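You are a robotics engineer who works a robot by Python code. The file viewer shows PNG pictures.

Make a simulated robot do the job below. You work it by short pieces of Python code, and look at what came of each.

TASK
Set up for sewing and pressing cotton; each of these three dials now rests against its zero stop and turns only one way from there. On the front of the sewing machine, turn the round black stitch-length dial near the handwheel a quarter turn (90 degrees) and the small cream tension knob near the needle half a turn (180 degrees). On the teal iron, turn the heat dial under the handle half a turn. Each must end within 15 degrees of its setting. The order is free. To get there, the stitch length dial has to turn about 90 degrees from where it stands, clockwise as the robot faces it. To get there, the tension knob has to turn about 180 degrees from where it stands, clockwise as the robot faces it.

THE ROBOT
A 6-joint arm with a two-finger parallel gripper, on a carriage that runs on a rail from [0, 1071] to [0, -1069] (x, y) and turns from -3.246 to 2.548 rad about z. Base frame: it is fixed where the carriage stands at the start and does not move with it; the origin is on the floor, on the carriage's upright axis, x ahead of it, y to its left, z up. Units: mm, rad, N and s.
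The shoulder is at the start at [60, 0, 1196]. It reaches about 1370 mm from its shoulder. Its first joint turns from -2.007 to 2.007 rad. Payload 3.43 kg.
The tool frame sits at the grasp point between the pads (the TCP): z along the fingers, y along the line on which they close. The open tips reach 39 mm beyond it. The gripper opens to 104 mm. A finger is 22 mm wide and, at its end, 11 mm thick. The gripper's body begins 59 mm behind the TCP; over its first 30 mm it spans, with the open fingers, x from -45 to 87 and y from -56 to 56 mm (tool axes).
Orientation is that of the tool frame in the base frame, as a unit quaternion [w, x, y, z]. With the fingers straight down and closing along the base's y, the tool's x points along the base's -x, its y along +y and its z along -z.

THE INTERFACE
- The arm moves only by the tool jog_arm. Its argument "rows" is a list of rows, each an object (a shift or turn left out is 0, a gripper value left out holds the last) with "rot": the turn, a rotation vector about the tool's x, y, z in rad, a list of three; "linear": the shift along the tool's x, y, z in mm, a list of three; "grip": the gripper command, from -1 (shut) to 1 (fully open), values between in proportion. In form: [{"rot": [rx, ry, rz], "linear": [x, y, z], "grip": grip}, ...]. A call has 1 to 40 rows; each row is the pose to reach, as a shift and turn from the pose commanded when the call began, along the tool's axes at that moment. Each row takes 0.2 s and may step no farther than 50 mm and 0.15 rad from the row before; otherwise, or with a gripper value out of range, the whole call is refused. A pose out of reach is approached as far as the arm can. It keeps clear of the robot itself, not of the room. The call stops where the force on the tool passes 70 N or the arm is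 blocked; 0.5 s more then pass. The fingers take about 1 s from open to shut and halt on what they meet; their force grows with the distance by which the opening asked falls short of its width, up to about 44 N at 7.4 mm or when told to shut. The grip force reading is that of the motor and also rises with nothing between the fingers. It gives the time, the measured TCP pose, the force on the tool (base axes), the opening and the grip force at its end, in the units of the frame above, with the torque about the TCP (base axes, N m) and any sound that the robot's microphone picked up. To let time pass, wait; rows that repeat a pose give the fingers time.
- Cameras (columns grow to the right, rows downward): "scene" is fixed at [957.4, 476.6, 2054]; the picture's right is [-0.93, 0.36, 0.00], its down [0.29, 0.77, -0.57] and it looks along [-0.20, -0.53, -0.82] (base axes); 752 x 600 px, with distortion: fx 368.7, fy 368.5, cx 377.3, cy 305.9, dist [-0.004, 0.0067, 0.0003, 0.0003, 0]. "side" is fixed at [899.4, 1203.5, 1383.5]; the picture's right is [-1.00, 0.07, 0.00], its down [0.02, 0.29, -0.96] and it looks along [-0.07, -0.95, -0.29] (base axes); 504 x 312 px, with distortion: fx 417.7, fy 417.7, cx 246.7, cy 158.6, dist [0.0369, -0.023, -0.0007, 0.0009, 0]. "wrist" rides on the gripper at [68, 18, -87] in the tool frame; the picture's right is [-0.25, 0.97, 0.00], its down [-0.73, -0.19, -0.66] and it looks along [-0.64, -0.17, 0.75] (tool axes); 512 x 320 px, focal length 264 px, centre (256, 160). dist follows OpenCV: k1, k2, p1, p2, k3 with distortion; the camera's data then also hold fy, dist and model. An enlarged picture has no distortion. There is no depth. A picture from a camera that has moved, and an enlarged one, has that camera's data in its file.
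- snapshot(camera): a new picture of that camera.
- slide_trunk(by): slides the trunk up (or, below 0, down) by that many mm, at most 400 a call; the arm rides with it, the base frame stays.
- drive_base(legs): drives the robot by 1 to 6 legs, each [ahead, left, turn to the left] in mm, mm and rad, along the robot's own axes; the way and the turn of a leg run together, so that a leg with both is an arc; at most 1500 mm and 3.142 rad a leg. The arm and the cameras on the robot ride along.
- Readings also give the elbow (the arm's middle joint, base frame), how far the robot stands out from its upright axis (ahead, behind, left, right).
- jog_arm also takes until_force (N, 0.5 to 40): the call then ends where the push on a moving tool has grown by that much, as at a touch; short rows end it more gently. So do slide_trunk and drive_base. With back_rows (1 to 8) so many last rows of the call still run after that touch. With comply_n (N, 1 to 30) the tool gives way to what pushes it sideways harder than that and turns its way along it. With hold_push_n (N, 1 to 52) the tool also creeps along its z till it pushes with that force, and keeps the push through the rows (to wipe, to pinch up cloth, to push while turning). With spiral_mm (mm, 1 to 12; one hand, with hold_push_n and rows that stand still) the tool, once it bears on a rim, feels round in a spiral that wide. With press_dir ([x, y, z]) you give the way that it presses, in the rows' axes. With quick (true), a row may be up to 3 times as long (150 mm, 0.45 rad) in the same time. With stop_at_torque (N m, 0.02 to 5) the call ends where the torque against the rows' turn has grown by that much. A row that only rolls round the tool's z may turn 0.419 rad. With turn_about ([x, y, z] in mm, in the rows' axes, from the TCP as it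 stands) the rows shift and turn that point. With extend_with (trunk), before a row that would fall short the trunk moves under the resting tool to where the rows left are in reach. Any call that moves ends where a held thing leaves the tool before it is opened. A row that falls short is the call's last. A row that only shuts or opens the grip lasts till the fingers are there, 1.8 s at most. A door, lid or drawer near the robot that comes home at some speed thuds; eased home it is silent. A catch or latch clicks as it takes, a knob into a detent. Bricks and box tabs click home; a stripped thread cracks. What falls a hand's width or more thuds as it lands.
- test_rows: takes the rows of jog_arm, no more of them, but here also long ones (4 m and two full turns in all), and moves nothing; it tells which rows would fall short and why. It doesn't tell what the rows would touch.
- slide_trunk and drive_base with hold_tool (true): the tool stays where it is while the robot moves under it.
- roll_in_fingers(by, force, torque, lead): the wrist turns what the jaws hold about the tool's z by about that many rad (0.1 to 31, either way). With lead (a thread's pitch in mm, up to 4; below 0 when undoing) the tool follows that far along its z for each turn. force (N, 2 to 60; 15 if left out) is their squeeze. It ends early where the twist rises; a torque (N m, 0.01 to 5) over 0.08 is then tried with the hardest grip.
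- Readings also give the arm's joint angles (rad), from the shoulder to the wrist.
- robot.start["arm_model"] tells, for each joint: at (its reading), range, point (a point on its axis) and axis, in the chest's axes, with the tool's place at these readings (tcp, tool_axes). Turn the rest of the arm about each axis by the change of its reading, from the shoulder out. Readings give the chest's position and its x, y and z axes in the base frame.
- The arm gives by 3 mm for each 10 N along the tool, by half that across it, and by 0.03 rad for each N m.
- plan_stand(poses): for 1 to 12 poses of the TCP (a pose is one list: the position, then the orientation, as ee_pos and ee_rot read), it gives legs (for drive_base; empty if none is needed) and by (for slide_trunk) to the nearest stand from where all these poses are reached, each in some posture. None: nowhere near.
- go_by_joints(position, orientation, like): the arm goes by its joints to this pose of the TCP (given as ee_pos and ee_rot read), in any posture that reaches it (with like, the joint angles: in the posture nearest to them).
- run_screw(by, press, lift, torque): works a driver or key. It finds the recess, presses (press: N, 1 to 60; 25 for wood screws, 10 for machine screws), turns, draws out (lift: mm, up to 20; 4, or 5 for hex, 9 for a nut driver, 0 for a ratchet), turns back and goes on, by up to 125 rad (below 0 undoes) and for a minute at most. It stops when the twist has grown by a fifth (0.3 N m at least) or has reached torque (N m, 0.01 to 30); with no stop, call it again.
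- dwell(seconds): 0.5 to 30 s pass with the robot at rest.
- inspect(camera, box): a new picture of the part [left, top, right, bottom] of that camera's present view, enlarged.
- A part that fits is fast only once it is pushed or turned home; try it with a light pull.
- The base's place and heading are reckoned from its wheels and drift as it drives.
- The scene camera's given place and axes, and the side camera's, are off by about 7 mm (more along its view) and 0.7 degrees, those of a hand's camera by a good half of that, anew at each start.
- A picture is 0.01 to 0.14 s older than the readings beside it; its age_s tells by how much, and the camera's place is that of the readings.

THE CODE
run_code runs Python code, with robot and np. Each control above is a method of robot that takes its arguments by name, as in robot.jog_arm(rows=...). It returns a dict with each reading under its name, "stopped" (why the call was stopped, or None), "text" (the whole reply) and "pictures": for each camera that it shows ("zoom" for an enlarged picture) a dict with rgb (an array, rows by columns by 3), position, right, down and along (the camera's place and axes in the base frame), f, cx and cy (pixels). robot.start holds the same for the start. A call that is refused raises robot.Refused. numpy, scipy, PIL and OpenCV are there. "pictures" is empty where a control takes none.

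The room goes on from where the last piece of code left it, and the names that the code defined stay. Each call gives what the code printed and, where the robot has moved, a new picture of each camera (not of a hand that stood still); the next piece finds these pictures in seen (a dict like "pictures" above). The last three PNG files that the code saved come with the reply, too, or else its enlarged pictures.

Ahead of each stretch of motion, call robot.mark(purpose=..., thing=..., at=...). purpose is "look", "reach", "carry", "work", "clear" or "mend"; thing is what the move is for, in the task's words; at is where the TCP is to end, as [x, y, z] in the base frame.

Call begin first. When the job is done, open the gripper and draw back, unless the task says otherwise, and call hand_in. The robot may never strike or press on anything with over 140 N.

Request:
begin()

```text
The code runs in /workdir/runs/start0.
time: 0.0
ee_pos: [391.2, -44.3, 1315.1]
ee_rot: [-0.003, 0.062, 0.998, -0.001]
contact_force: [-0.5, -0.5, 0.0]
ft_torque: [0.01, 0.03, 0.01]
grip_width: 103.7
grip_force: 0.0
joint angles: [0.133, -0.007, 0.0, 2.56, -0.002, 0.593, -0.009]
elbow: [102.5, -3.0, 1886.3]
trunk travel left (down, up): [-811.0, 179.0]
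robot x, y, heading: [0.9, -2.2, -0.001]
stands out: [457.0, 305.0, 1301.0, 1299.0]
chest position: [-0.8, 0.3, 1194.9]
chest axes: [[1.0, 0.0, 0.0], [0.0, 1.0, 0.0], [0.0, 0.0, 1.0]]
at 0 s; pictures: scene, wrist, side
```

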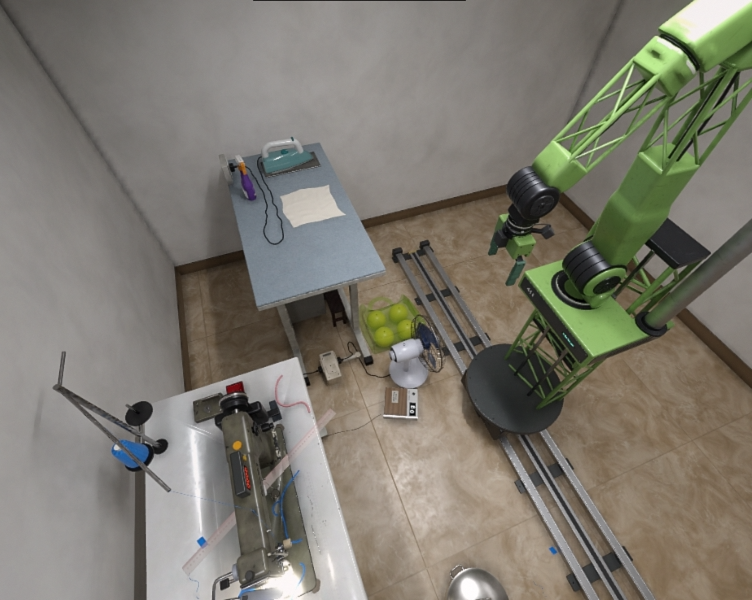

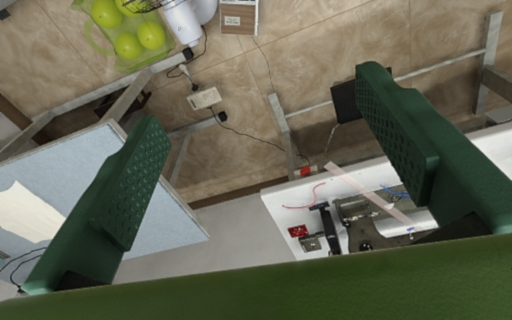

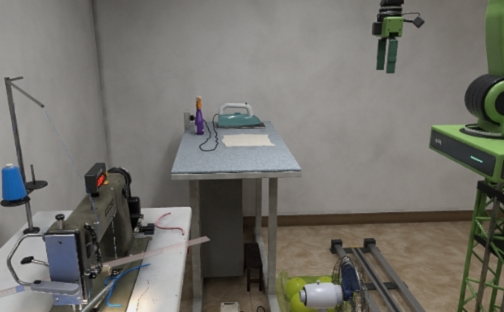

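```python
import pprint
from PIL import Image
st=robot.start
for k,v in st.items():
    if k!='pictures': print(k, v)
for k,v in st['pictures'].items():
    print(k,{a:(b if a!='rgb' else b.shape) for a,b in v.items()})
def insp(cam,box,name):
    r=robot.inspect(camera=cam,box=box)
    p=r['pictures']['zoom']
    Image.fromarray(p['rgb']).save(name+'.png')
    return p
a=insp('scene',[180,380,340,600],'a')
print({k:(v if k!='rgb' else v.shape) for k,v in a.items()})
b=insp('side',[30,150,190,312],'b')
c=insp('scene',[235,120,335,200],'c')
```

```text
stopped None
text time: 0.0
ee_pos: [391.2, -44.3, 1315.1]
ee_rot: [-0.003, 0.062, 0.998, -0.001]
contact_force: [-0.5, -0.5, 0.0]
ft_torque: [0.01, 0.03, 0.01]
grip_width: 103.7
grip_force: 0.0
joint angles: [0.133, -0.007, 0.0, 2.56, -0.002, 0.593, -0.009]
elbow: [102.5, -3.0, 1886.3]
trunk travel left (down, up): [-811.0, 179.0]
robot x, y, heading: [0.9, -2.2, -0.001]
stands out: [457.0, 305.0, 1301.0, 1299.0]
chest position: [-0.8, 0.3, 1194.9]
chest axes: [[1.0, 0.0, 0.0], [0.0, 1.0, 0.0], [0.0, 0.0, 1.0]]
time 0.0
ee_pos [391.2, -44.3, 1315.1]
ee_rot [-0.003, 0.062, 0.998, -0.001]
contact_force [-0.5, -0.5, 0.0]
ft_torque [0.01, 0.03, 0.01]
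grip_width 103.7
grip_force 0.0
joint angles [0.133, -0.007, 0.0, 2.56, -0.002, 0.593, -0.009]
elbow [102.5, -3.0, 1886.3]
trunk travel left (down, up) [-811.0, 179.0]
robot x, y, heading [0.9, -2.2, -0.001]
stands out [457.0, 305.0, 1301.0, 1299.0]
chest position [-0.8, 0.3, 1194.9]
chest axes [[1.0, 0.0, 0.0], [0.0, 1.0, 0.0], [0.0, 0.0, 1.0]]
arm_model {'at': [0.1323, -0.00716, 0.0, 2.56005, -0.00244, 0.59341, -0.00785], 'range': [[-1.95477, 1.95477], [-0.31416, 2.70526], [0.0, 0.0], [0.03491, 2.56563], [-2.86234, 2.86234], [-2.00713, 2.00713], [-3.00197, 3.00197]], 'point': [[60.0, 0.0, -100.0], [60.0, 0.0, 0.0], [58.5, 0.2, 207.0], [101.1, -5.5, 690.3], [220.4, -21.3, 593.7], [392.6, -44.2, 333.5], [392.2, -44.3, 263.5]], 'axis': [[0.0, 0.0, -1.0], [0.1319, 0.9913, 0.0], [0.0, 0.0, 0.0], [0.1319, 0.9913, 0.0], [0.5504, -0.0732, -0.8317], [0.1298, 0.9915, -0.0014], [-0.0049, -0.0007, -1.0]], 'slides': [False, False, False, False, False, False, False], 'tcp': [391.5, -44.4, 119.0], 'tool_axes': [[-0.9925, 0.122, 0.0048], [0.122, 0.9925, -0.0013], [-0.0049, -0.0007, -1.0]]}
scene {'position': array([ 957.4,  476.6, 2054. ]), 'right': array([-0.9338,  0.3579,  0.    ]), 'down': array([ 0.2941,  0.7674, -0.5697]), 'along': array([-0.2039, -0.532 , -0.8218]), 'f': 368.7, 'cx': 377.3, 'cy': 305.9, 'fy': 368.5, 'dist': array([-0.004 ,  0.0067,  0.0003,  0.0003,  0.    ]), 'model': 'radial', 'age_s': 0.085, 'rgb': (600, 752, 3)}
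wrist {'position': array([ 327.6,  -18.9, 1401.6]), 'right': array([ 0.3691,  0.9293, -0.0022]), 'down': array([ 0.7041, -0.2781,  0.6535]), 'along': array([ 0.6066, -0.2428, -0.757 ]), 'f': 264.0, 'cx': 256.0, 'cy': 160.0, 'age_s': 0.039, 'rgb': (320, 512, 3)}
side {'position': array([ 899.4, 1203.5, 1383.5]), 'right': array([-0.9973,  0.0728,  0.    ]), 'down': array([ 0.0212,  0.2906, -0.9566]), 'along': array([-0.0696, -0.9541, -0.2914]), 'f': 417.7, 'cx': 246.7, 'cy': 158.6, 'fy': 417.7, 'dist': array([ 0.0369, -0.023 , -0.0007,  0.0009,  0.    ]), 'model': 'radial', 'age_s': 0.061, 'rgb': (312, 504, 3)}
{'position': array([ 957.4,  476.6, 2054. ]), 'right': array([-0.9338,  0.3579,  0.    ]), 'down': array([ 0.2941,  0.7674, -0.5697]), 'along': array([-0.2039, -0.532 , -0.8218]), 'f': 1004.8, 'cx': 695.7, 'cy': -202.1, 'age_s': 0.085, 'rgb': (599, 752, 3)}
at 0 s; pictures: a.png, b.png, c.png
```

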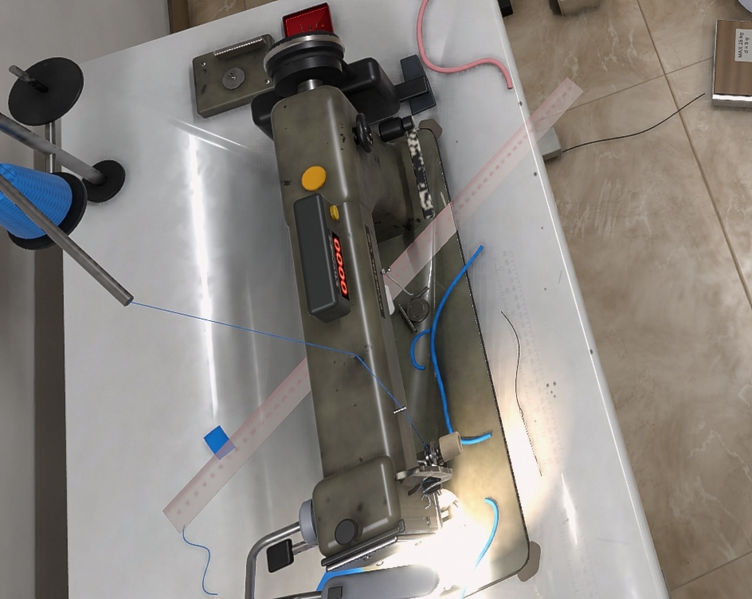

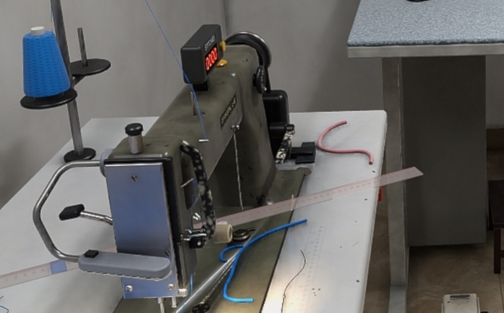

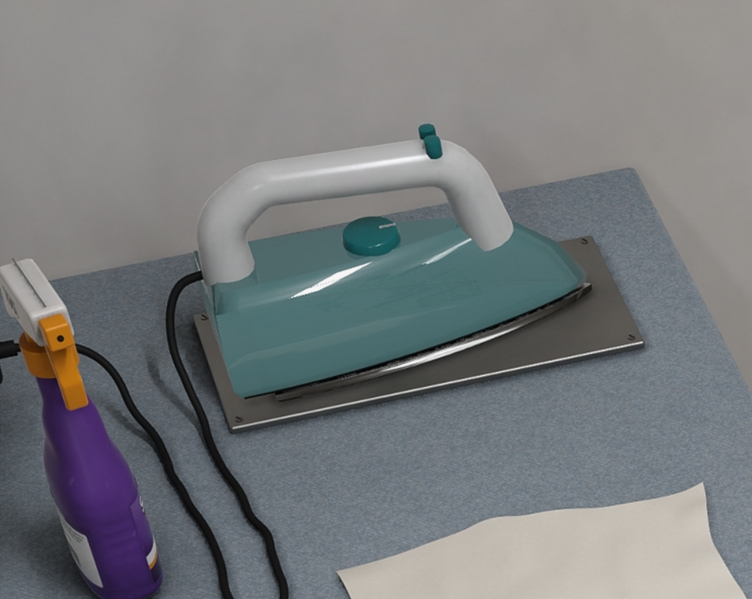

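```python
a1=insp('scene',[215,385,305,457],'a')
b1=insp('side',[90,165,170,245],'b')
c1=insp('wrist',[290,180,420,262],'c')
```

```text
at 0 s; pictures: a.png, b.png, c.png
```

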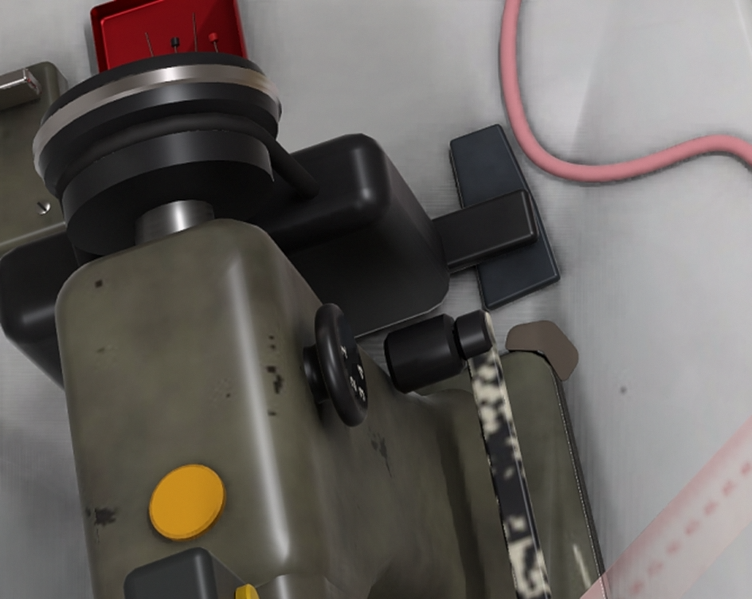

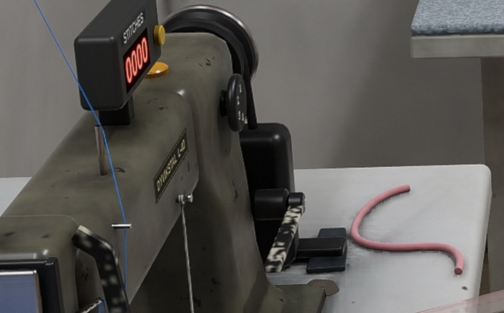

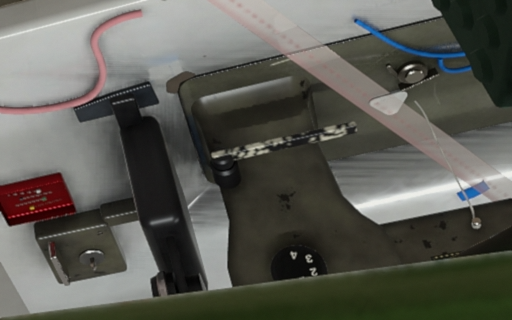

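```python
a2=insp('scene',[245,520,325,584],'a')
b2=insp('side',[65,240,145,290],'b')
c2=insp('side',[200,90,280,140],'c')
```

```text
at 0 s; pictures: a.png, b.png, c.png
```

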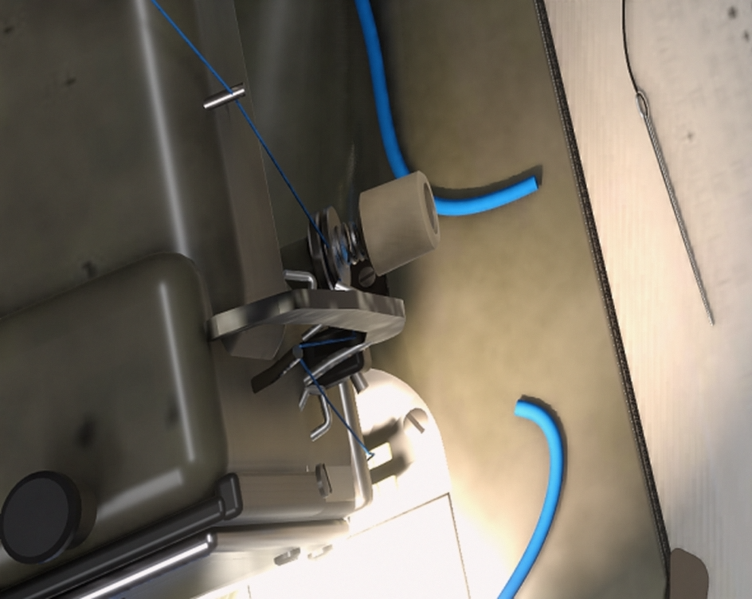

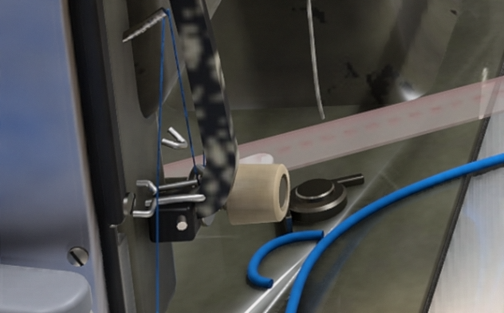

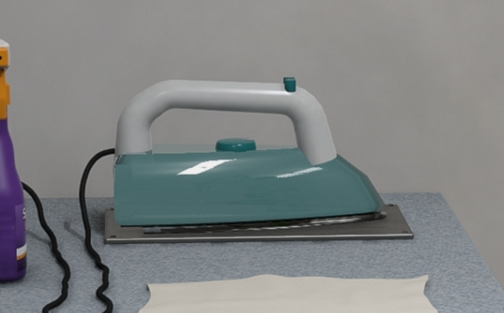

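```python
np.set_printoptions(precision=3,suppress=True,linewidth=150)
import cv2
from scipy.spatial.transform import Rotation as R
def ray(p,u,v):
    x=(u-p['cx'])/p['f']; y=(v-p['cy'])/p.get('fy',p['f'])
    if 'dist' in p:
        K=np.array([[p['f'],0,p['cx']],[0,p['fy'],p['cy']],[0,0,1]])
        x,y=cv2.undistortPoints(np.array([[[u,v]]],float),K,np.array(p['dist'])).ravel()
    d=np.array(p['right'])*x+np.array(p['down'])*y+np.array(p['along'])
    return np.array(p['position'],float),d/np.linalg.norm(d)
def tri(*obs):
    A=np.zeros((3,3));b=np.zeros(3);rs=[]
    for p,u,v in obs:
        o,d=ray(p,u,v);M=np.eye(3)-np.outer(d,d);A+=M;b+=M@o;rs.append((o,M))
    X=np.linalg.solve(A,b)
    return X,[round(float(np.linalg.norm(M@(X-o))),1) for o,M in rs]
def proj(p,X):
    d=np.array(X,float)-p['position']
    z=d@p['along']
    return np.array([p['cx']+p['f']*(d@p['right'])/z,p['cy']+p.get('fy',p['f'])*(d@p['down'])/z]).T
def onplane(p,u,v,n,c):
    o,d=ray(p,u,v);n=np.array(n,float)
    return o+d*(c-o@n)/(d@n)
print('stitch face',tri((a1,350,364),(b1,241,103)), tri((a1,350,364),(b1,241,103),(c1,300,266)))
print('yellow cap',tri((a1,186,499),(b1,155,67)))
print('tension face',tri((a2,430,208),(b2,284,190)))
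print('tension back',tri((a2,368,234),(b2,230,195)))
print('iron dial top',tri((c,371,231),(c2,236,141)))
print('iron plate corners',tri((c,230,429),(c2,105,240)),tri((c,644,343),(c2,413,234)),tri((c,592,236),(c2,396,205)))
print('button',tri((c,432,140),(c2,290,79)))
print('pink end',tri((a,511,87),(b,371,163),(c1,141,13)))
print('blue end',tri((a,491,436),(b,251,300)))
print('blue end2',tri((a,482,247),(b,306,221),(c1,356,20)))
S=st['pictures']['scene'];D=st['pictures']['side'];W=st['pictures']['wrist']
print('iron table corners',tri((S,257,305),(D,171,173),(W,209,238)),tri((S,384,270),(D,301,170),(W,104,123)),tri((S,319,143),(D,270,121)))
print('sew table corner',tri((S,296,358),(D,191,207),(W,261,191)))
```

```text
stitch face (array([1170.608,   41.772,  936.89 ]), [6.9, 6.9]) (array([1173.521,   33.334,  936.061]), [9.6, 8.5, 9.7])
yellow cap (array([1220.065,   84.427,  982.738]), [8.3, 8.3])
tension face (array([1153.858,  351.201,  866.598]), [7.7, 7.7])
tension back (array([1172.737,  350.86 ,  865.227]), [7.2, 7.2])
iron dial top (array([  770.095, -1416.379,   889.397]), [3.0, 3.0])
iron plate corners (array([  906.344, -1346.574,   804.774]), [4.7, 4.7]) (array([  598.573, -1332.938,   808.7  ]), [3.4, 3.4]) (array([  598.283, -1483.6  ,   806.19 ]), [2.8, 2.8])
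button (array([  715.476, -1405.78 ,   953.648]), [2.6, 2.6])
pink end (array([1023.001,  -30.085,  757.219]), [10.6, 8.0, 11.6])
blue end (array([1138.391,  347.992,  770.41 ]), [6.8, 6.8])
blue end2 (array([1105.345,  146.486,  756.394]), [11.1, 8.9, 10.6])
iron table corners (array([1107.13 , -524.23 ,  803.678]), [7.9, 8.2, 11.9]) (array([ 537.453, -528.179,  795.444]), [16.4, 5.2, 14.7]) (array([  542.954, -1567.747,   799.867]), [4.4, 4.4])
sew table corner (array([1010.291, -265.161,  740.763]), [14.3, 9.8, 6.9])
at 0 s; pictures: none, as the robot has not moved
```

```python
g1=insp('scene',[460,160,590,295],'a')
g2=insp('side',[340,0,460,80],'b')
g3=insp('wrist',[0,0,512,320],'c')
for uv in [(296,358),(330,475),(367,599)]:
    print(onplane(S,*uv,[0,0,1],750))
for uv in [(441,146),(528,545)]:
    print(onplane(a,*uv,[0,0,1],755))
```

```text
[1020.512 -249.47   750.   ]
[1018.78   204.879  750.   ]
[1014.768  545.969  750.   ]
[1129.072   21.749  755.   ]
[1135.367  454.542  755.   ]
at 0 s; pictures: a.png, b.png, c.png
```

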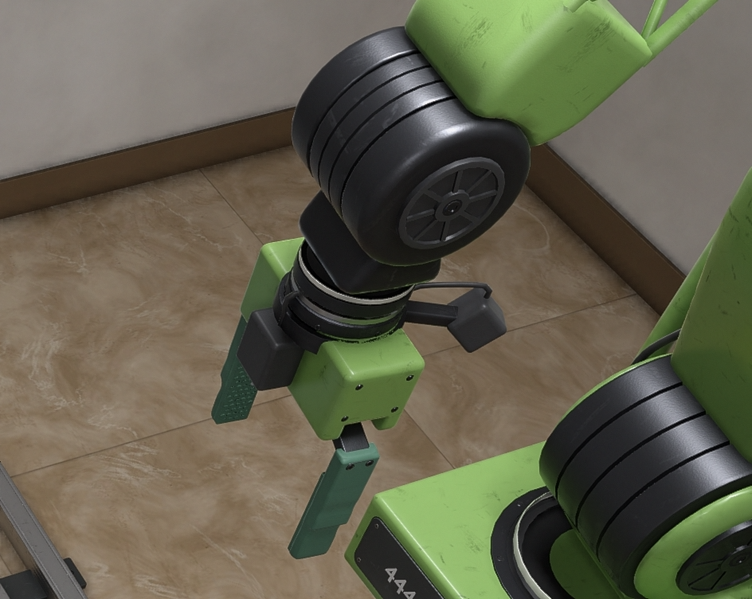

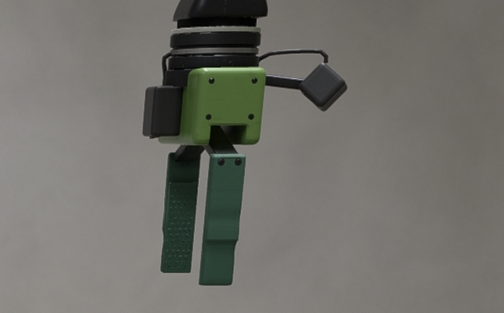

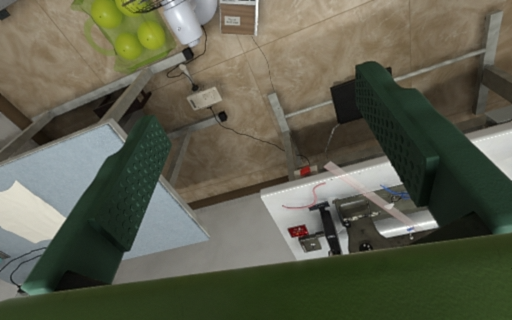

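```python
def Rq(q): return R.from_quat([q[1],q[2],q[3],q[0]]).as_matrix()
def qR(M):
    q=R.from_matrix(M).as_quat(); return [float(q[3]),float(q[0]),float(q[1]),float(q[2])]
P0=np.array(st['ee_pos']);R0=Rq(st['ee_rot'])
for t in [(-11,63,39),(11,63,39),(-11,52,39),(11,52,39),(-11,-52,39),(11,-52,39),(11,-63,39),(68,18,-87)]:
    X=P0+R0@np.array(t)
    print(t,proj(g1,X),proj(g2,X),proj(g3,X))
am=st['arm_model']
def fk(q,full=False):
    Rm=np.eye(3);t=np.zeros(3);pts=[]
    for i in range(7):
        ax=np.array(am['axis'][i]);p=np.array(am['point'][i])
        pts.append(Rm@p+t)
        if np.linalg.norm(ax)<.5: continue
        Ri=R.from_rotvec(ax/np.linalg.norm(ax)*(q[i]-am['at'][i])).as_matrix()
        t=t+Rm@(p-Ri@p);Rm=Rm@Ri
    P=Rm@np.array(am['tcp'])+t;M=Rm@np.array(am['tool_axes']).T
    return (P,M,pts) if full else (P,M)
print(fk(st['joint angles']),R0)
z1=insp('scene',[250,345,340,425],'a')
z2=insp('side',[130,195,220,290],'b')
z3=insp('wrist',[255,150,415,250],'c')
```

```text
(-11, 63, 39) [290.484 531.375] [206.079 272.426] [379.467  93.575]
(11, 63, 39) [323.778 524.506] [236.704 272.385] [381.67   51.332]
(-11, 52, 39) [282.741 517.738] [202.058 271.051] [357.5    98.446]
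(11, 52, 39) [315.857 510.95 ] [232.413 271.008] [357.192  57.368]
(-11, -52, 39) [213.919 396.53 ] [167.239 259.135] [175.067 138.903]
(11, -52, 39) [245.435 390.439] [195.257 259.086] [156.701 106.803]
(11, -63, 39) [238.429 378.449] [191.654 257.93 ] [138.294 111.342]
(68, 18, -87) [447.626 305.735] [315.133  91.301] [166.363 245.875]
(array([391.61 , -44.598, 118.961]), array([[-0.993,  0.122, -0.005],
       [ 0.122,  0.993, -0.   ],
       [ 0.004, -0.001, -1.   ]])) [[-0.992  0.124 -0.006]
 [ 0.124  0.992 -0.002]
 [ 0.006 -0.002 -1.   ]]
at 0 s; pictures: a.png, b.png, c.png
```

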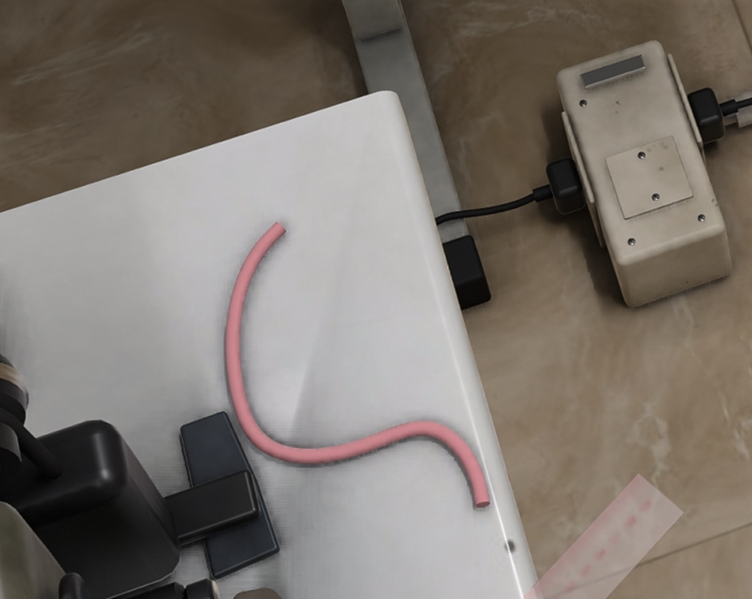

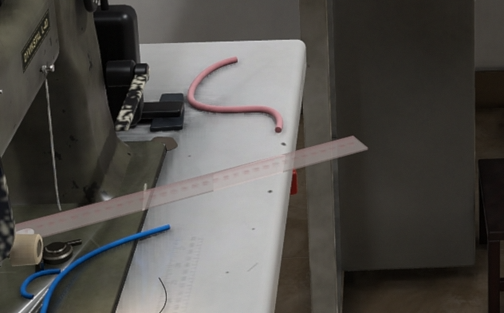

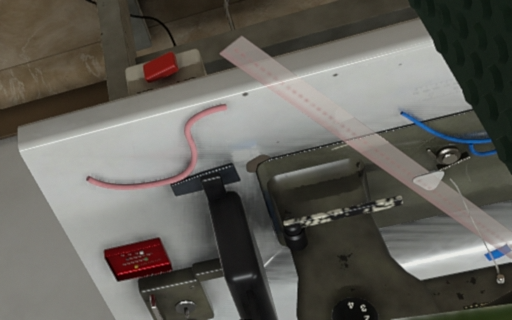

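```python
from scipy.optimize import least_squares
def which(p):
    if np.linalg.norm(p['position']-S['position'])<1: return 0
    if np.linalg.norm(p['position']-D['position'])<1: return 1
    return 2
CAL=np.zeros((3,6))
def cor(p,cal=None):
    c_=(CAL if cal is None else cal)[which(p)]
    M=np.array([p['right'],p['down'],p['along']]).T
    M2=M@R.from_rotvec(c_[3:]).as_matrix()
    q=dict(p);q['position']=p['position']+M@c_[:3];q['right'],q['down'],q['along']=M2.T
    return q
F={ 'pink1':[(z1,482,503),(z2,278,129),(z3,227,106)],
 'pink2':[(z1,282,227),(z2,237,60),(z3,88,178)],
 'spot1':[(z1,509,546),(z2,283,144),(z3,245,94)],
 'spot2':[(a,535,173),(z2,269,191),(z3,335,74)],
 'ruler1':[(z1,640,474),(z2,353,136),(z3,241,36)],
 'ruler2':[(z1,683,513),(z2,368,148)],
 'blue2':[(a,482,247),(z2,170,228),(z3,402,112)],
 'blue1':[(a,491,436),(b,251,300)],
 'ten':[(a2,430,208),(b2,284,190)],
 'pin':[(a2,242,91),(b1,131,226)],
 'guide':[(a,388,271),(b1,190,198),(c1,476,224)],
 'stitch':[(a1,350,364),(b1,241,103)],
 'idial':[(c,371,231),(c2,236,141)],
 'pl1':[(c,230,429),(c2,105,240)],'pl2':[(c,644,343),(c2,413,234)],'pl3':[(c,592,236),(c2,396,205)],
 'it1':[(S,257,305),(D,171,173),(W,209,238)],
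 'scr1':[(g1,359,386),(g2,211,81)],'scr2':[(g1,410,377),(g2,255,81)],'scr3':[(g1,345,418),(g2,208,117)],'scr4':[(g1,394,409),(g2,250,117)],
}
K=[(g1,(289,551),P0+R0@np.array([-11,52,39])),(g1,(295,558),P0+R0@np.array([-11,63,39])),(g1,(326,553),P0+R0@np.array([11,63,39])),
   (g1,(216,424),P0+R0@np.array([-11,-52,39])),(g1,(246,418),P0+R0@np.array([11,-52,39])),
   (g2,(202,286),P0+R0@np.array([-11,63,39])),(g2,(232,285),P0+R0@np.array([11,63,39])),(g2,(163,273),P0+R0@np.array([-11,-52,39])),(g2,(191,273),P0+R0@np.array([11,-52,39]))]
def BA(F,K,verbose=True):
    names=list(F);X0=np.array([tri(*F[n])[0] for n in names])
    def res(x):
        cal=x[:18].reshape(3,6);X=x[18:].reshape(-1,3);r=[]
        sig=np.array([[4,4,7,.008,.008,.008],[4,4,7,.008,.008,.008],[2.2,2.2,4,.004,.004,.004]])
        r+=list((cal/sig).ravel())
        for n,Xi in zip(names,X):
            for p,u,v in F[n]:
                q=cor(p,cal);o,d=ray(q,u,v);e=(Xi-o)/np.linalg.norm(Xi-o)-d
                s=np.hypot(1.2/p['f'],0.0012 if which(p)==2 else 0.0003)
                r+=[e@q['right']/s,e@q['down']/s]
        for p,(u,v),Xi in K:
            q=cor(p,cal);o,d=ray(q,u,v);L=np.linalg.norm(Xi-o);e=(Xi-o)-d*L
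            r+=[e@q['right']/3,e@q['down']/3]
        return np.array(r)
    s=least_squares(res,np.r_[np.zeros(18),X0.ravel()],loss='soft_l1',x_scale='jac')
    cal=s.x[:18].reshape(3,6);X=dict(zip(names,s.x[18:].reshape(-1,3)))
    if verbose:
        print(cal)
        for n in names: print(n,X[n],tri(*[(cor(p,cal),u,v) for p,u,v in F[n]])[1])
    return cal,X
CAL,X=BA(F,K)
for p,uv,Xi in K: print(uv,proj(cor(p),Xi))
```

```text
[[-1.359 -5.942  6.147  0.012  0.001 -0.   ]
 [ 0.125 -0.316 -4.832  0.009 -0.001  0.007]
 [-0.055 -0.155  0.842  0.001 -0.    -0.003]]
pink1 [1018.889  -37.623  767.882] [0.1, 0.1, 0.2]
pink2 [1076.396 -211.312  767.918] [0.4, 0.8, 1.2]
spot1 [1012.664  -15.196  762.787] [0.6, 0.0, 0.5]
spot2 [1018.604   76.406  762.86 ] [0.4, 0.8, 0.5]
ruler1 [944.876 -25.594 763.158] [10.7, 4.9, 14.5]
ruler2 [931.073  -1.007 762.141] [0.4, 0.4]
blue2 [1099.372  136.491  764.748] [0.7, 0.7, 0.4]
blue1 [1138.029  327.701  769.333] [1.3, 1.3]
ten [1153.461  332.036  867.328] [0.1, 0.1]
pin [1176.615  300.13   972.519] [0.1, 0.1]
guide [1176.571  166.536  930.883] [1.1, 0.8, 1.2]
stitch [1168.676   25.245  945.347] [0.0, 0.0]
idial [  765.879 -1425.326   914.956] [0.2, 0.2]
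pl1 [  902.195 -1355.516   830.316] [0.3, 0.3]
pl2 [  593.818 -1349.111   830.649] [0.3, 0.3]
pl3 [  593.393 -1498.918   830.016] [0.4, 0.4]
it1 [1101.991 -527.31   818.562] [3.1, 1.1, 2.1]
scr1 [ 413.007   10.606 1419.481] [0.1, 0.1]
scr2 [ 382.756   14.357 1418.983] [0.2, 0.2]
scr3 [ 413.02    10.829 1394.948] [0.2, 0.2]
scr4 [ 383.692   14.53  1394.681] [0.1, 0.1]
(289, 551) [285.974 545.722]
(295, 558) [293.842 559.474]
(326, 553) [327.247 552.554]
(216, 424) [216.132 423.644]
(246, 418) [247.721 417.527]
(202, 286) [201.495 286.285]
(232, 285) [231.949 286.021]
(163, 273) [162.92  273.223]
(191, 273) [190.788 272.97 ]
at 0 s; pictures: none, as the robot has not moved
```

```python
F['ruler1']=F['ruler1'][:2];F['ruler2'].append((z3,241,36))
CAL,X=BA(F,K,False);print(CAL,X['ten'],X['stitch'],X['idial'],X['spot1'])
def T(*obs): return tri(*[(cor(p),u,v) for p,u,v in obs])
def OP(p,u,v,n,c_): return onplane(cor(p),u,v,n,c_)
Z=[0,0,1]
print('bed edge',OP(a,441,146,Z,763),OP(a,528,545,Z,763),OP(a2,540,3,Z,763),OP(a2,664,560,Z,763),OP(a1,560,385,Z,763))
print('table edge',OP(a,499,2,Z,762),OP(a,666,597,Z,762))
print('knob',[OP(a2,u,v,Z,867) for u,v in [(359,192),(418,171),(378,276),(435,248)]])
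print('guard',[OP(a2,u,v,Z,875) for u,v in [(403,300),(405,325)]],[OP(b2,u,v,[0,1,0],360) for u,v in [(237,165),(205,216),(222,80),(206,5)]])
print('stitch',[OP(a1,u,v,Z,945) for u,v in [(327,304),(356,426),(322,370),(362,360)]])
print('stitch',[OP(b1,u,v,[0,1,0],25) for u,v in [(235,73),(237,132),(227,103),(247,103),(218,103)]])
print('lever',T((a1,485,330),(b1,300,200)))
h1=insp('scene',[240,413,275,441],'a')
h2=insp('side',[120,178,160,203],'b')
h3=insp('scene',[258,132,310,174],'c')
```

```text
[[-1.128 -4.46   5.752  0.013  0.001 -0.   ]
 [ 0.483 -0.288 -4.89   0.009 -0.001  0.007]
 [ 0.235 -0.489 -0.058  0.001 -0.    -0.001]] [1153.552  331.795  867.159] [1168.928   25.02   945.279] [  766.181 -1431.469   913.907] [1012.864  -15.667  762.608]
bed edge [1120.056    1.39   763.   ] [1125.665  432.445  763.   ] [1124.643  277.42   763.   ] [1125.863  431.916  763.   ] [1124.187   -8.361  763.   ]
table edge [1002.551 -163.     762.   ] [1007.396  522.782  762.   ]
knob [array([1171.726,  320.532,  867.   ]), array([1154.601,  321.58 ,  867.   ]), array([1171.107,  342.508,  867.   ]), array([1154.329,  341.751,  867.   ])]
guard [array([1164.307,  351.494,  875.   ]), array([1165.109,  357.472,  875.   ])] [array([1160.854,  360.   ,  894.686]), array([1174.094,  360.   ,  874.798]), array([1162.573,  360.   ,  928.528]), array([1165.   ,  360.   ,  957.854])]
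stitch [array([1172.894,    0.344,  945.   ]), array([1170.971,   47.481,  945.   ]), array([1178.751,   23.465,  945.   ]), array([1164.745,   25.029,  945.   ])]
stitch [array([1171.192,   25.   ,  969.448]), array([1173.849,   25.   ,  921.904]), array([1179.221,   25.   ,  945.637]), array([1164.384,   25.   ,  945.111]), array([1185.889,   25.   ,  945.874])]
lever (array([1136.54 ,   -7.657,  849.557]), [0.9, 0.9])
at 0 s; pictures: a.png, b.png, c.png
```

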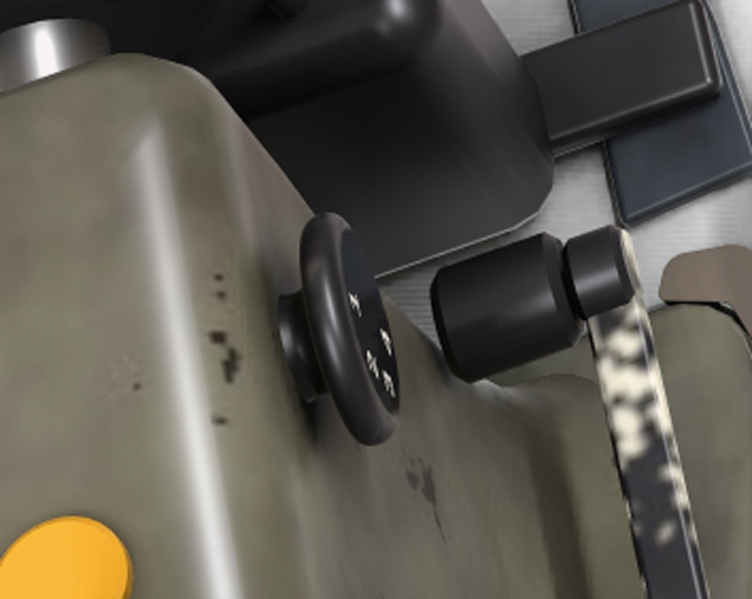

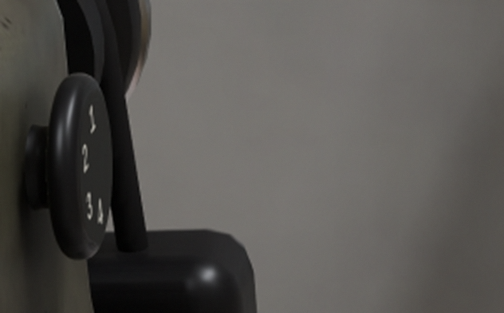

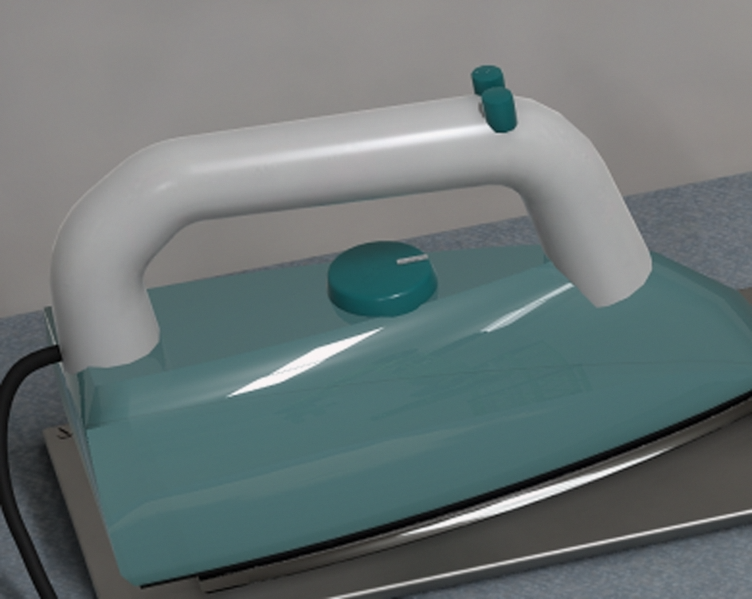

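```python
for o in [((g1,507,335),(g2,347,88)),((g1,473,352),(g2,325,111)),((g1,487,290),(g2,324,52))]:
    Xc,e=T(*o);t=R0.T@(Xc-P0);print(t,np.hypot(*t[:2]),e)
rng=np.array(am['range'])
def ik(P,M,q0,chest=np.array([0,0,1196.])):
    idx=[0,1,3,4,5,6]
    def f(x):
        q=np.zeros(7);q[idx]=x;p,m=fk(q)
        return np.r_[p+chest-P,300*R.from_matrix(m@M.T).as_rotvec()]
    s=least_squares(f,np.array(q0,float)[idx]);q=np.zeros(7);q[idx]=s.x
    return q,round(float(np.linalg.norm(s.fun)),2)
AX=np.array([1,-0.0075,0]);AX/=np.linalg.norm(AX)
def Mfront(roll):
    x=np.array([0,0,-1.]);M=np.array([x,np.cross(AX,x),AX]).T
    return M@R.from_rotvec([0,0,np.radians(roll)]).as_matrix()
TEN=np.array([1153.6,331.7,867.2]);STI=np.array([1168.8,24.5,945.4])
for r_ in (-90,0,90): print('ten',r_,ik(TEN-30*AX,Mfront(r_),[0,1,0,1.2,0,-1,np.radians(r_)]))
for r_ in (60,150): print('sti',r_,ik(STI-27*AX,Mfront(r_),[0,1,0,1.2,0,-1,np.radians(r_)]))
qpre,_=ik(TEN-150*AX,Mfront(-90),[0,1,0,1.2,0,-1,-1.5]);print(qpre)
q0=np.array(st['joint angles'])
for s in np.linspace(0,1,9):
    p,m,pts=fk(q0+(qpre-q0)*s,True);print(p+[0,0,1196],m[:,2],pts[3]+[0,0,1196])
```

```text
[ 88.127  36.121 -98.559] 95.242277647366 [0.3, 0.3]
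[ 76.242  30.69  -83.069] 82.1867998455875 [0.0, 0.0]
[  73.126   23.207 -123.732] 76.72028168271954 [0.8, 0.8]
ten -90 (array([-0.374,  1.395,  0.   ,  1.34 ,  0.412, -1.194, -1.73 ]), 0.0)
ten 0 (array([-0.374,  1.395,  0.   ,  1.34 ,  0.412, -1.194, -0.159]), 0.0)
ten 90 (array([-0.374,  1.395,  0.   ,  1.34 ,  0.412, -1.194,  1.411]), 0.0)
sti 60 (array([-0.03 ,  1.259,  0.   ,  1.544,  0.04 , -1.232,  1.034]), 0.0)
sti 150 (array([-0.03 ,  1.259,  0.   ,  1.544,  0.04 , -1.232,  2.605]), 0.0)
[-0.43   1.333  0.     1.645  0.443 -1.423 -1.641]
[ 391.61   -44.598 1314.961] [-0.005 -0.    -1.   ] [ 101.206   -5.543 1886.293]
[ 531.506  -25.693 1287.341] [ 0.194  0.006 -0.981] [ 215.753   -9.794 1869.705]
[ 662.901    6.787 1250.162] [ 0.384  0.013 -0.923] [ 326.169    2.038 1834.266]
[ 779.976   50.685 1203.774] [ 0.556  0.017 -0.831] [ 427.722   28.766 1780.967]
[ 877.573  103.255 1148.836] [ 0.707  0.017 -0.707] [ 516.12    68.219 1711.3  ]
[ 951.399  161.309 1086.331] [ 0.831  0.012 -0.556] [ 587.741  117.376 1627.214]
[ 998.194  221.359 1017.533] [ 0.923  0.005 -0.384] [ 639.824  172.543 1531.063]
[1015.871  279.758  943.946] [ 0.98  -0.003 -0.197] [ 670.611  229.568 1425.535]
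[1003.604  332.825  867.2  ] [ 1.    -0.007 -0.   ] [ 679.438  284.084 1313.585]
at 0 s; pictures: none, as the robot has not moved
```

```python
TILT=R.from_rotvec([0,np.radians(1.0),0]).as_matrix()
Mt=TILT@Mfront(-90);zt=Mt[:,2];print(zt)
Ppre=TEN-120*zt
qpre,_=ik(Ppre,Mt,qpre);print(qpre)
robot.mark(purpose='reach',thing='tension knob',at=[float(v) for v in TEN-30*zt])
r=robot.go_by_joints(position=[float(v) for v in Ppre],orientation=qR(Mt),like=[float(v) for v in qpre])
print(r['text'])
```

```text
[ 1.    -0.007 -0.017]
[-0.415  1.336  0.     1.581  0.434 -1.349 -1.664]
Traceback (most recent call last):
  File "code10", line 7, in <module>
    r=robot.go_by_joints(position=[float(v) for v in Ppre],orientation=qR(Mt),like=[float(v) for v in qpre])
Refused: it found no way there; nothing moved
at 0 s; pictures: scene, wrist, side
```

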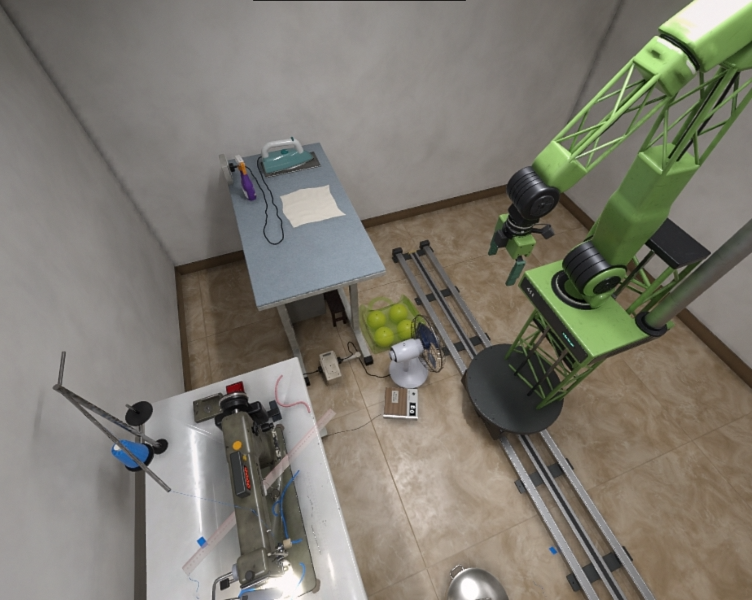

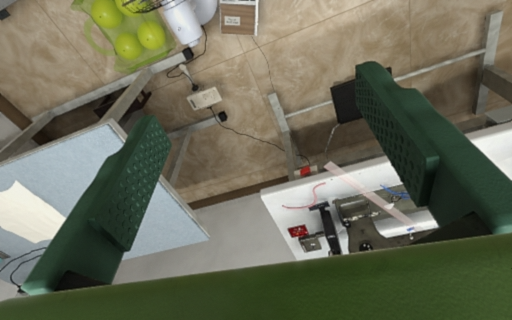

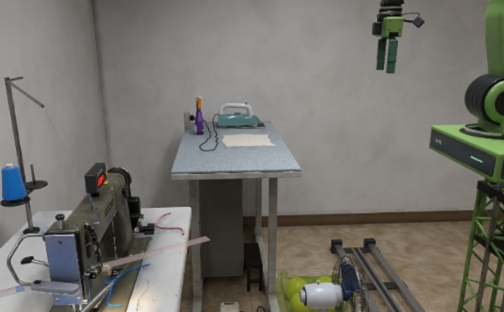

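```python
CMD=[P0.copy(),R0.copy()]
def G(w): return float(np.clip(2*w/104-1,-1,1))
def mkrows(poses,grips=None,base=None):
    Pb,Mb=CMD if base is None else base
    rows=[]
    for i,(p,m) in enumerate(poses):
        row={'linear':[float(v) for v in Mb.T@(p-Pb)],'rot':[float(v) for v in R.from_matrix(Mb.T@m).as_rotvec()]}
        if grips is not None and grips[i] is not None: row['grip']=float(grips[i])
        rows.append(row)
    return rows
def resample(fn,step=42,rstep=.125,n=None,ease=True):
    ss=np.linspace(0,1,201);ps=[fn(s) for s in ss]
    d=[0]+[max(np.linalg.norm(b_[0]-a_[0])/step,R.from_matrix(a_[1].T@b_[1]).magnitude()/rstep) for a_,b_ in zip(ps,ps[1:])]
    L=np.cumsum(d)
    if n is None: n=int(np.ceil(L[-1]))+(3 if ease else 0)
    w=np.ones(n)
    if ease and n>=6: w[:2]=[.35,.7];w[-3:]=[.75,.5,.25]
    u=np.cumsum(w)/w.sum()*L[-1]
    return [fn(s) for s in np.interp(u,L,ss)]
def bez(pts,s):
    pts=[np.array(p,float) for p in pts]
    while len(pts)>1: pts=[a_+(b_-a_)*s for a_,b_ in zip(pts,pts[1:])]
    return pts[0]
def ortho(m): return R.from_matrix(m).as_matrix()
Pend=TEN-75*zt
qe,_=ik(Pend,Mt,qpre);qv,_=ik(TEN-260*zt,Mt,qpre)
def fn(s):
    p,m=fk(bez([q0,qv,qe],s));return p+[0,0,1196],ortho(m)
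poses=resample(fn);poses[-1]=(Pend,Mt)
q=q0
for p,m in poses:
    q,e=ik(p,m,q);print(p,q,e)
rows=mkrows(poses,[G(w) for w in np.interp(np.arange(len(poses)),[8,len(poses)-6],[104,36])])
print(len(rows),robot.test_rows(rows=rows)['text'])
```

```text
[ 405.283  -42.726 1311.734] [ 0.125  0.01   0.     2.551  0.005  0.564 -0.029] 0.0
[ 432.489  -38.533 1305.053] [ 0.108  0.045  0.     2.533  0.018  0.507 -0.07 ] 0.0
[ 471.05   -31.515 1294.948] [ 0.084  0.094  0.     2.507  0.037  0.425 -0.128] 0.0
[ 509.188  -23.316 1284.157] [ 0.061  0.144  0.     2.481  0.056  0.343 -0.187] 0.0
[ 546.842  -13.961 1272.643] [ 0.037  0.193  0.     2.454  0.075  0.26  -0.246] 0.0
[ 583.955   -3.464 1260.361] [ 0.013  0.244  0.     2.426  0.094  0.178 -0.306] 0.0
[ 620.448    8.162 1247.265] [-0.01   0.295  0.     2.398  0.113  0.095 -0.366] 0.0
[ 656.228   20.908 1233.308] [-0.034  0.346  0.     2.369  0.133  0.011 -0.428] 0.0
[ 691.221   34.778 1218.426] [-0.059  0.399  0.     2.339  0.152 -0.073 -0.49 ] 0.0
[ 725.306   49.767 1202.561] [-0.083  0.452  0.     2.308  0.172 -0.159 -0.554] 0.0
[ 758.352   65.876 1185.651] [-0.108  0.506  0.     2.276  0.192 -0.245 -0.619] 0.0
[ 790.23    83.11  1167.615] [-0.133  0.562  0.     2.242  0.212 -0.333 -0.686] 0.0
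[ 820.754  101.452 1148.39 ] [-0.159  0.619  0.     2.207  0.233 -0.422 -0.755] 0.0
[ 849.74   120.888 1127.897] [-0.185  0.678  0.     2.169  0.254 -0.513 -0.826] 0.0
[ 876.968  141.375 1106.07 ] [-0.211  0.739  0.     2.129  0.275 -0.605 -0.899] 0.0
[ 902.213  162.848 1082.845] [-0.238  0.801  0.     2.087  0.296 -0.698 -0.975] 0.0
[ 925.242  185.192 1058.188] [-0.265  0.866  0.     2.042  0.318 -0.792 -1.053] 0.0
[ 945.862  208.237 1032.09 ] [-0.292  0.932  0.     1.992  0.34  -0.887 -1.134] 0.0
[ 963.988  231.743 1004.591] [-0.318  1.001  0.     1.939  0.361 -0.981 -1.219] 0.0
[979.745 255.371 975.815] [-0.344  1.071  0.     1.879  0.382 -1.074 -1.306] 0.0
[993.608 278.472 946.267] [-0.369  1.142  0.     1.814  0.402 -1.16  -1.396] 0.0
[1007.326  300.666  916.145] [-0.39   1.215  0.     1.737  0.419 -1.238 -1.489] 0.0
[1025.688  320.971  886.547] [-0.406  1.289  0.     1.64   0.432 -1.297 -1.588] 0.0
[1048.747  331.255  870.438] [-0.406  1.336  0.     1.55   0.432 -1.304 -1.657] 0.0
[1068.565  332.907  867.586] [-0.399  1.355  0.     1.493  0.426 -1.282 -1.688] 0.0
[1078.614  332.262  868.509] [-0.393  1.359  0.     1.468  0.422 -1.265 -1.698] 0.0
26 would fall short: row 22, 23, 24, 25, 26 (row 22: the arm would meet the robot's body; short by 37.0 mm and 0.105 rad; no clear posture reaches the last pose from here; it does with the tool turned by [0.0, 0.192, 0.192] rad about the base axes; with extend_with the robot looks for a place from which the rows are in reach)
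at 0 s; pictures: scene, wrist, side
```

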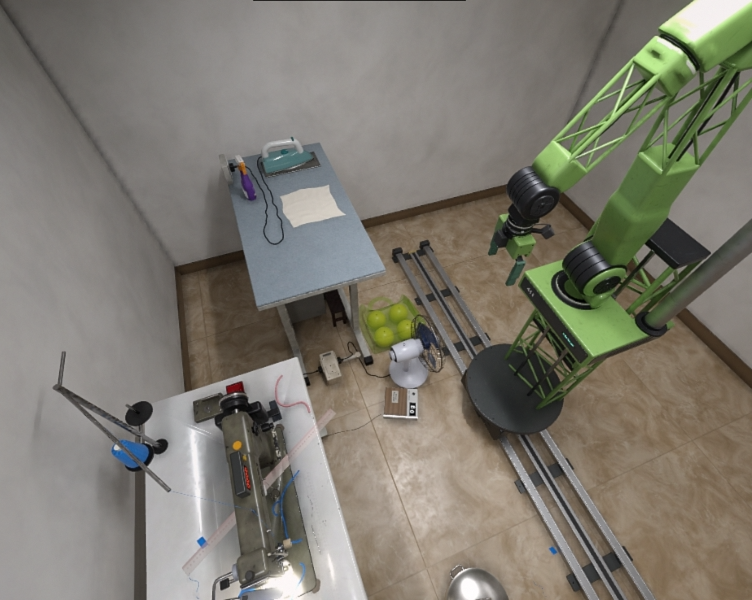

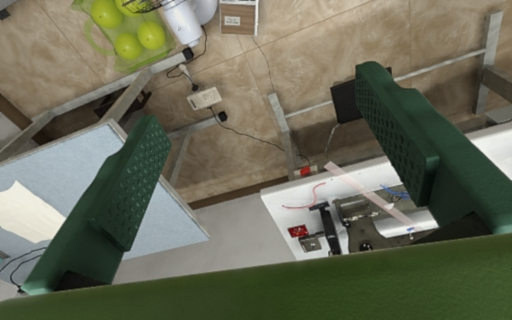

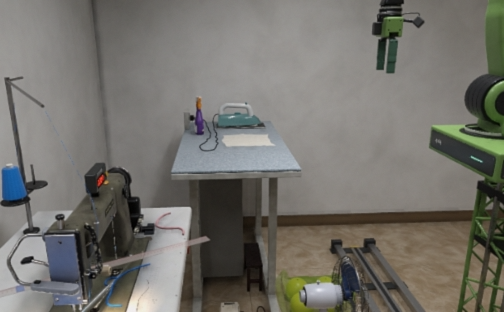

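```python
def pl(P,M): return [float(v) for v in P]+qR(M)
ps=[pl(TEN-30*zt,TILT@Mfront(r_)) for r_ in (-90,0,90)]+[pl(TEN-100*zt,TILT@Mfront(r_)) for r_ in (-90,90)]+[pl(STI-d*AX,Mfront(r_)) for r_ in (60,150) for d in (27,100)]
print(robot.plan_stand(poses=ps))
def testq(qs,n=30):
    qs=[np.array(q,float) for q in qs];out=[]
    for s in np.linspace(0,len(qs)-1,n+1)[1:]:
        i=min(int(s),len(qs)-2);out.append(qs[i]+(qs[i+1]-qs[i])*(s-i))
    po=[(fk(q)[0]+[0,0,1196],ortho(fk(q)[1])) for q in out]
    t=robot.test_rows(rows=mkrows(po))['text']
    import re
    m=re.search(r'row (\d+)',t)
    print(out[int(m.group(1))-1] if m else None,t[:260])
testq([q0,[0,.3,0,1.8,0,.5,0],[0,.3,0,1.8,0,-1.95,0]])
testq([q0,[0,.3,0,1.8,0,.5,-1.57],[0,.3,0,1.8,0,-1.95,-1.57]])
testq([q0,[0,.3,0,1.8,0,.5,2.6],[0,.3,0,1.8,0,-1.95,2.6]])
testq([q0,[0,.3,0,1.8,0,.5,0],[0,.3,0,1.8,0,1.95,0]])
testq([q0,[-.39,1.0,0,1.5,0,.5,0],[-.39,1.8,0,1.2,0,.5,0]])
testq([q0,[0,1.0,0,1.5,0,.5,0],[0,1.8,0,1.2,0,.5,0]])
```

```text
{'stopped': None, 'text': 'legs: [[0.0, 74.6, 0.0]]\nby: -100.0', 'legs': [[0.0, 74.6, 0.0]], 'by': -100.0, 'pictures': {}}
None every row is in reach
None every row is in reach
None every row is in reach
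None every row is in reach
[-0.39  1.    0.    1.5   0.    0.5   0.  ] would fall short: row 15, 16, 17, 18, 19, 20, 21, 22, 23, 24, 25, 26, 27, 28, 29, 30 (row 15: the arm would meet the robot's body; short by 36.0 mm and 0.017 rad; no clear posture reaches the last pose from here; it does with the tool turned by [0.087, 0.244, 
None every row is in reach
at 0 s; pictures: scene, wrist, side
```

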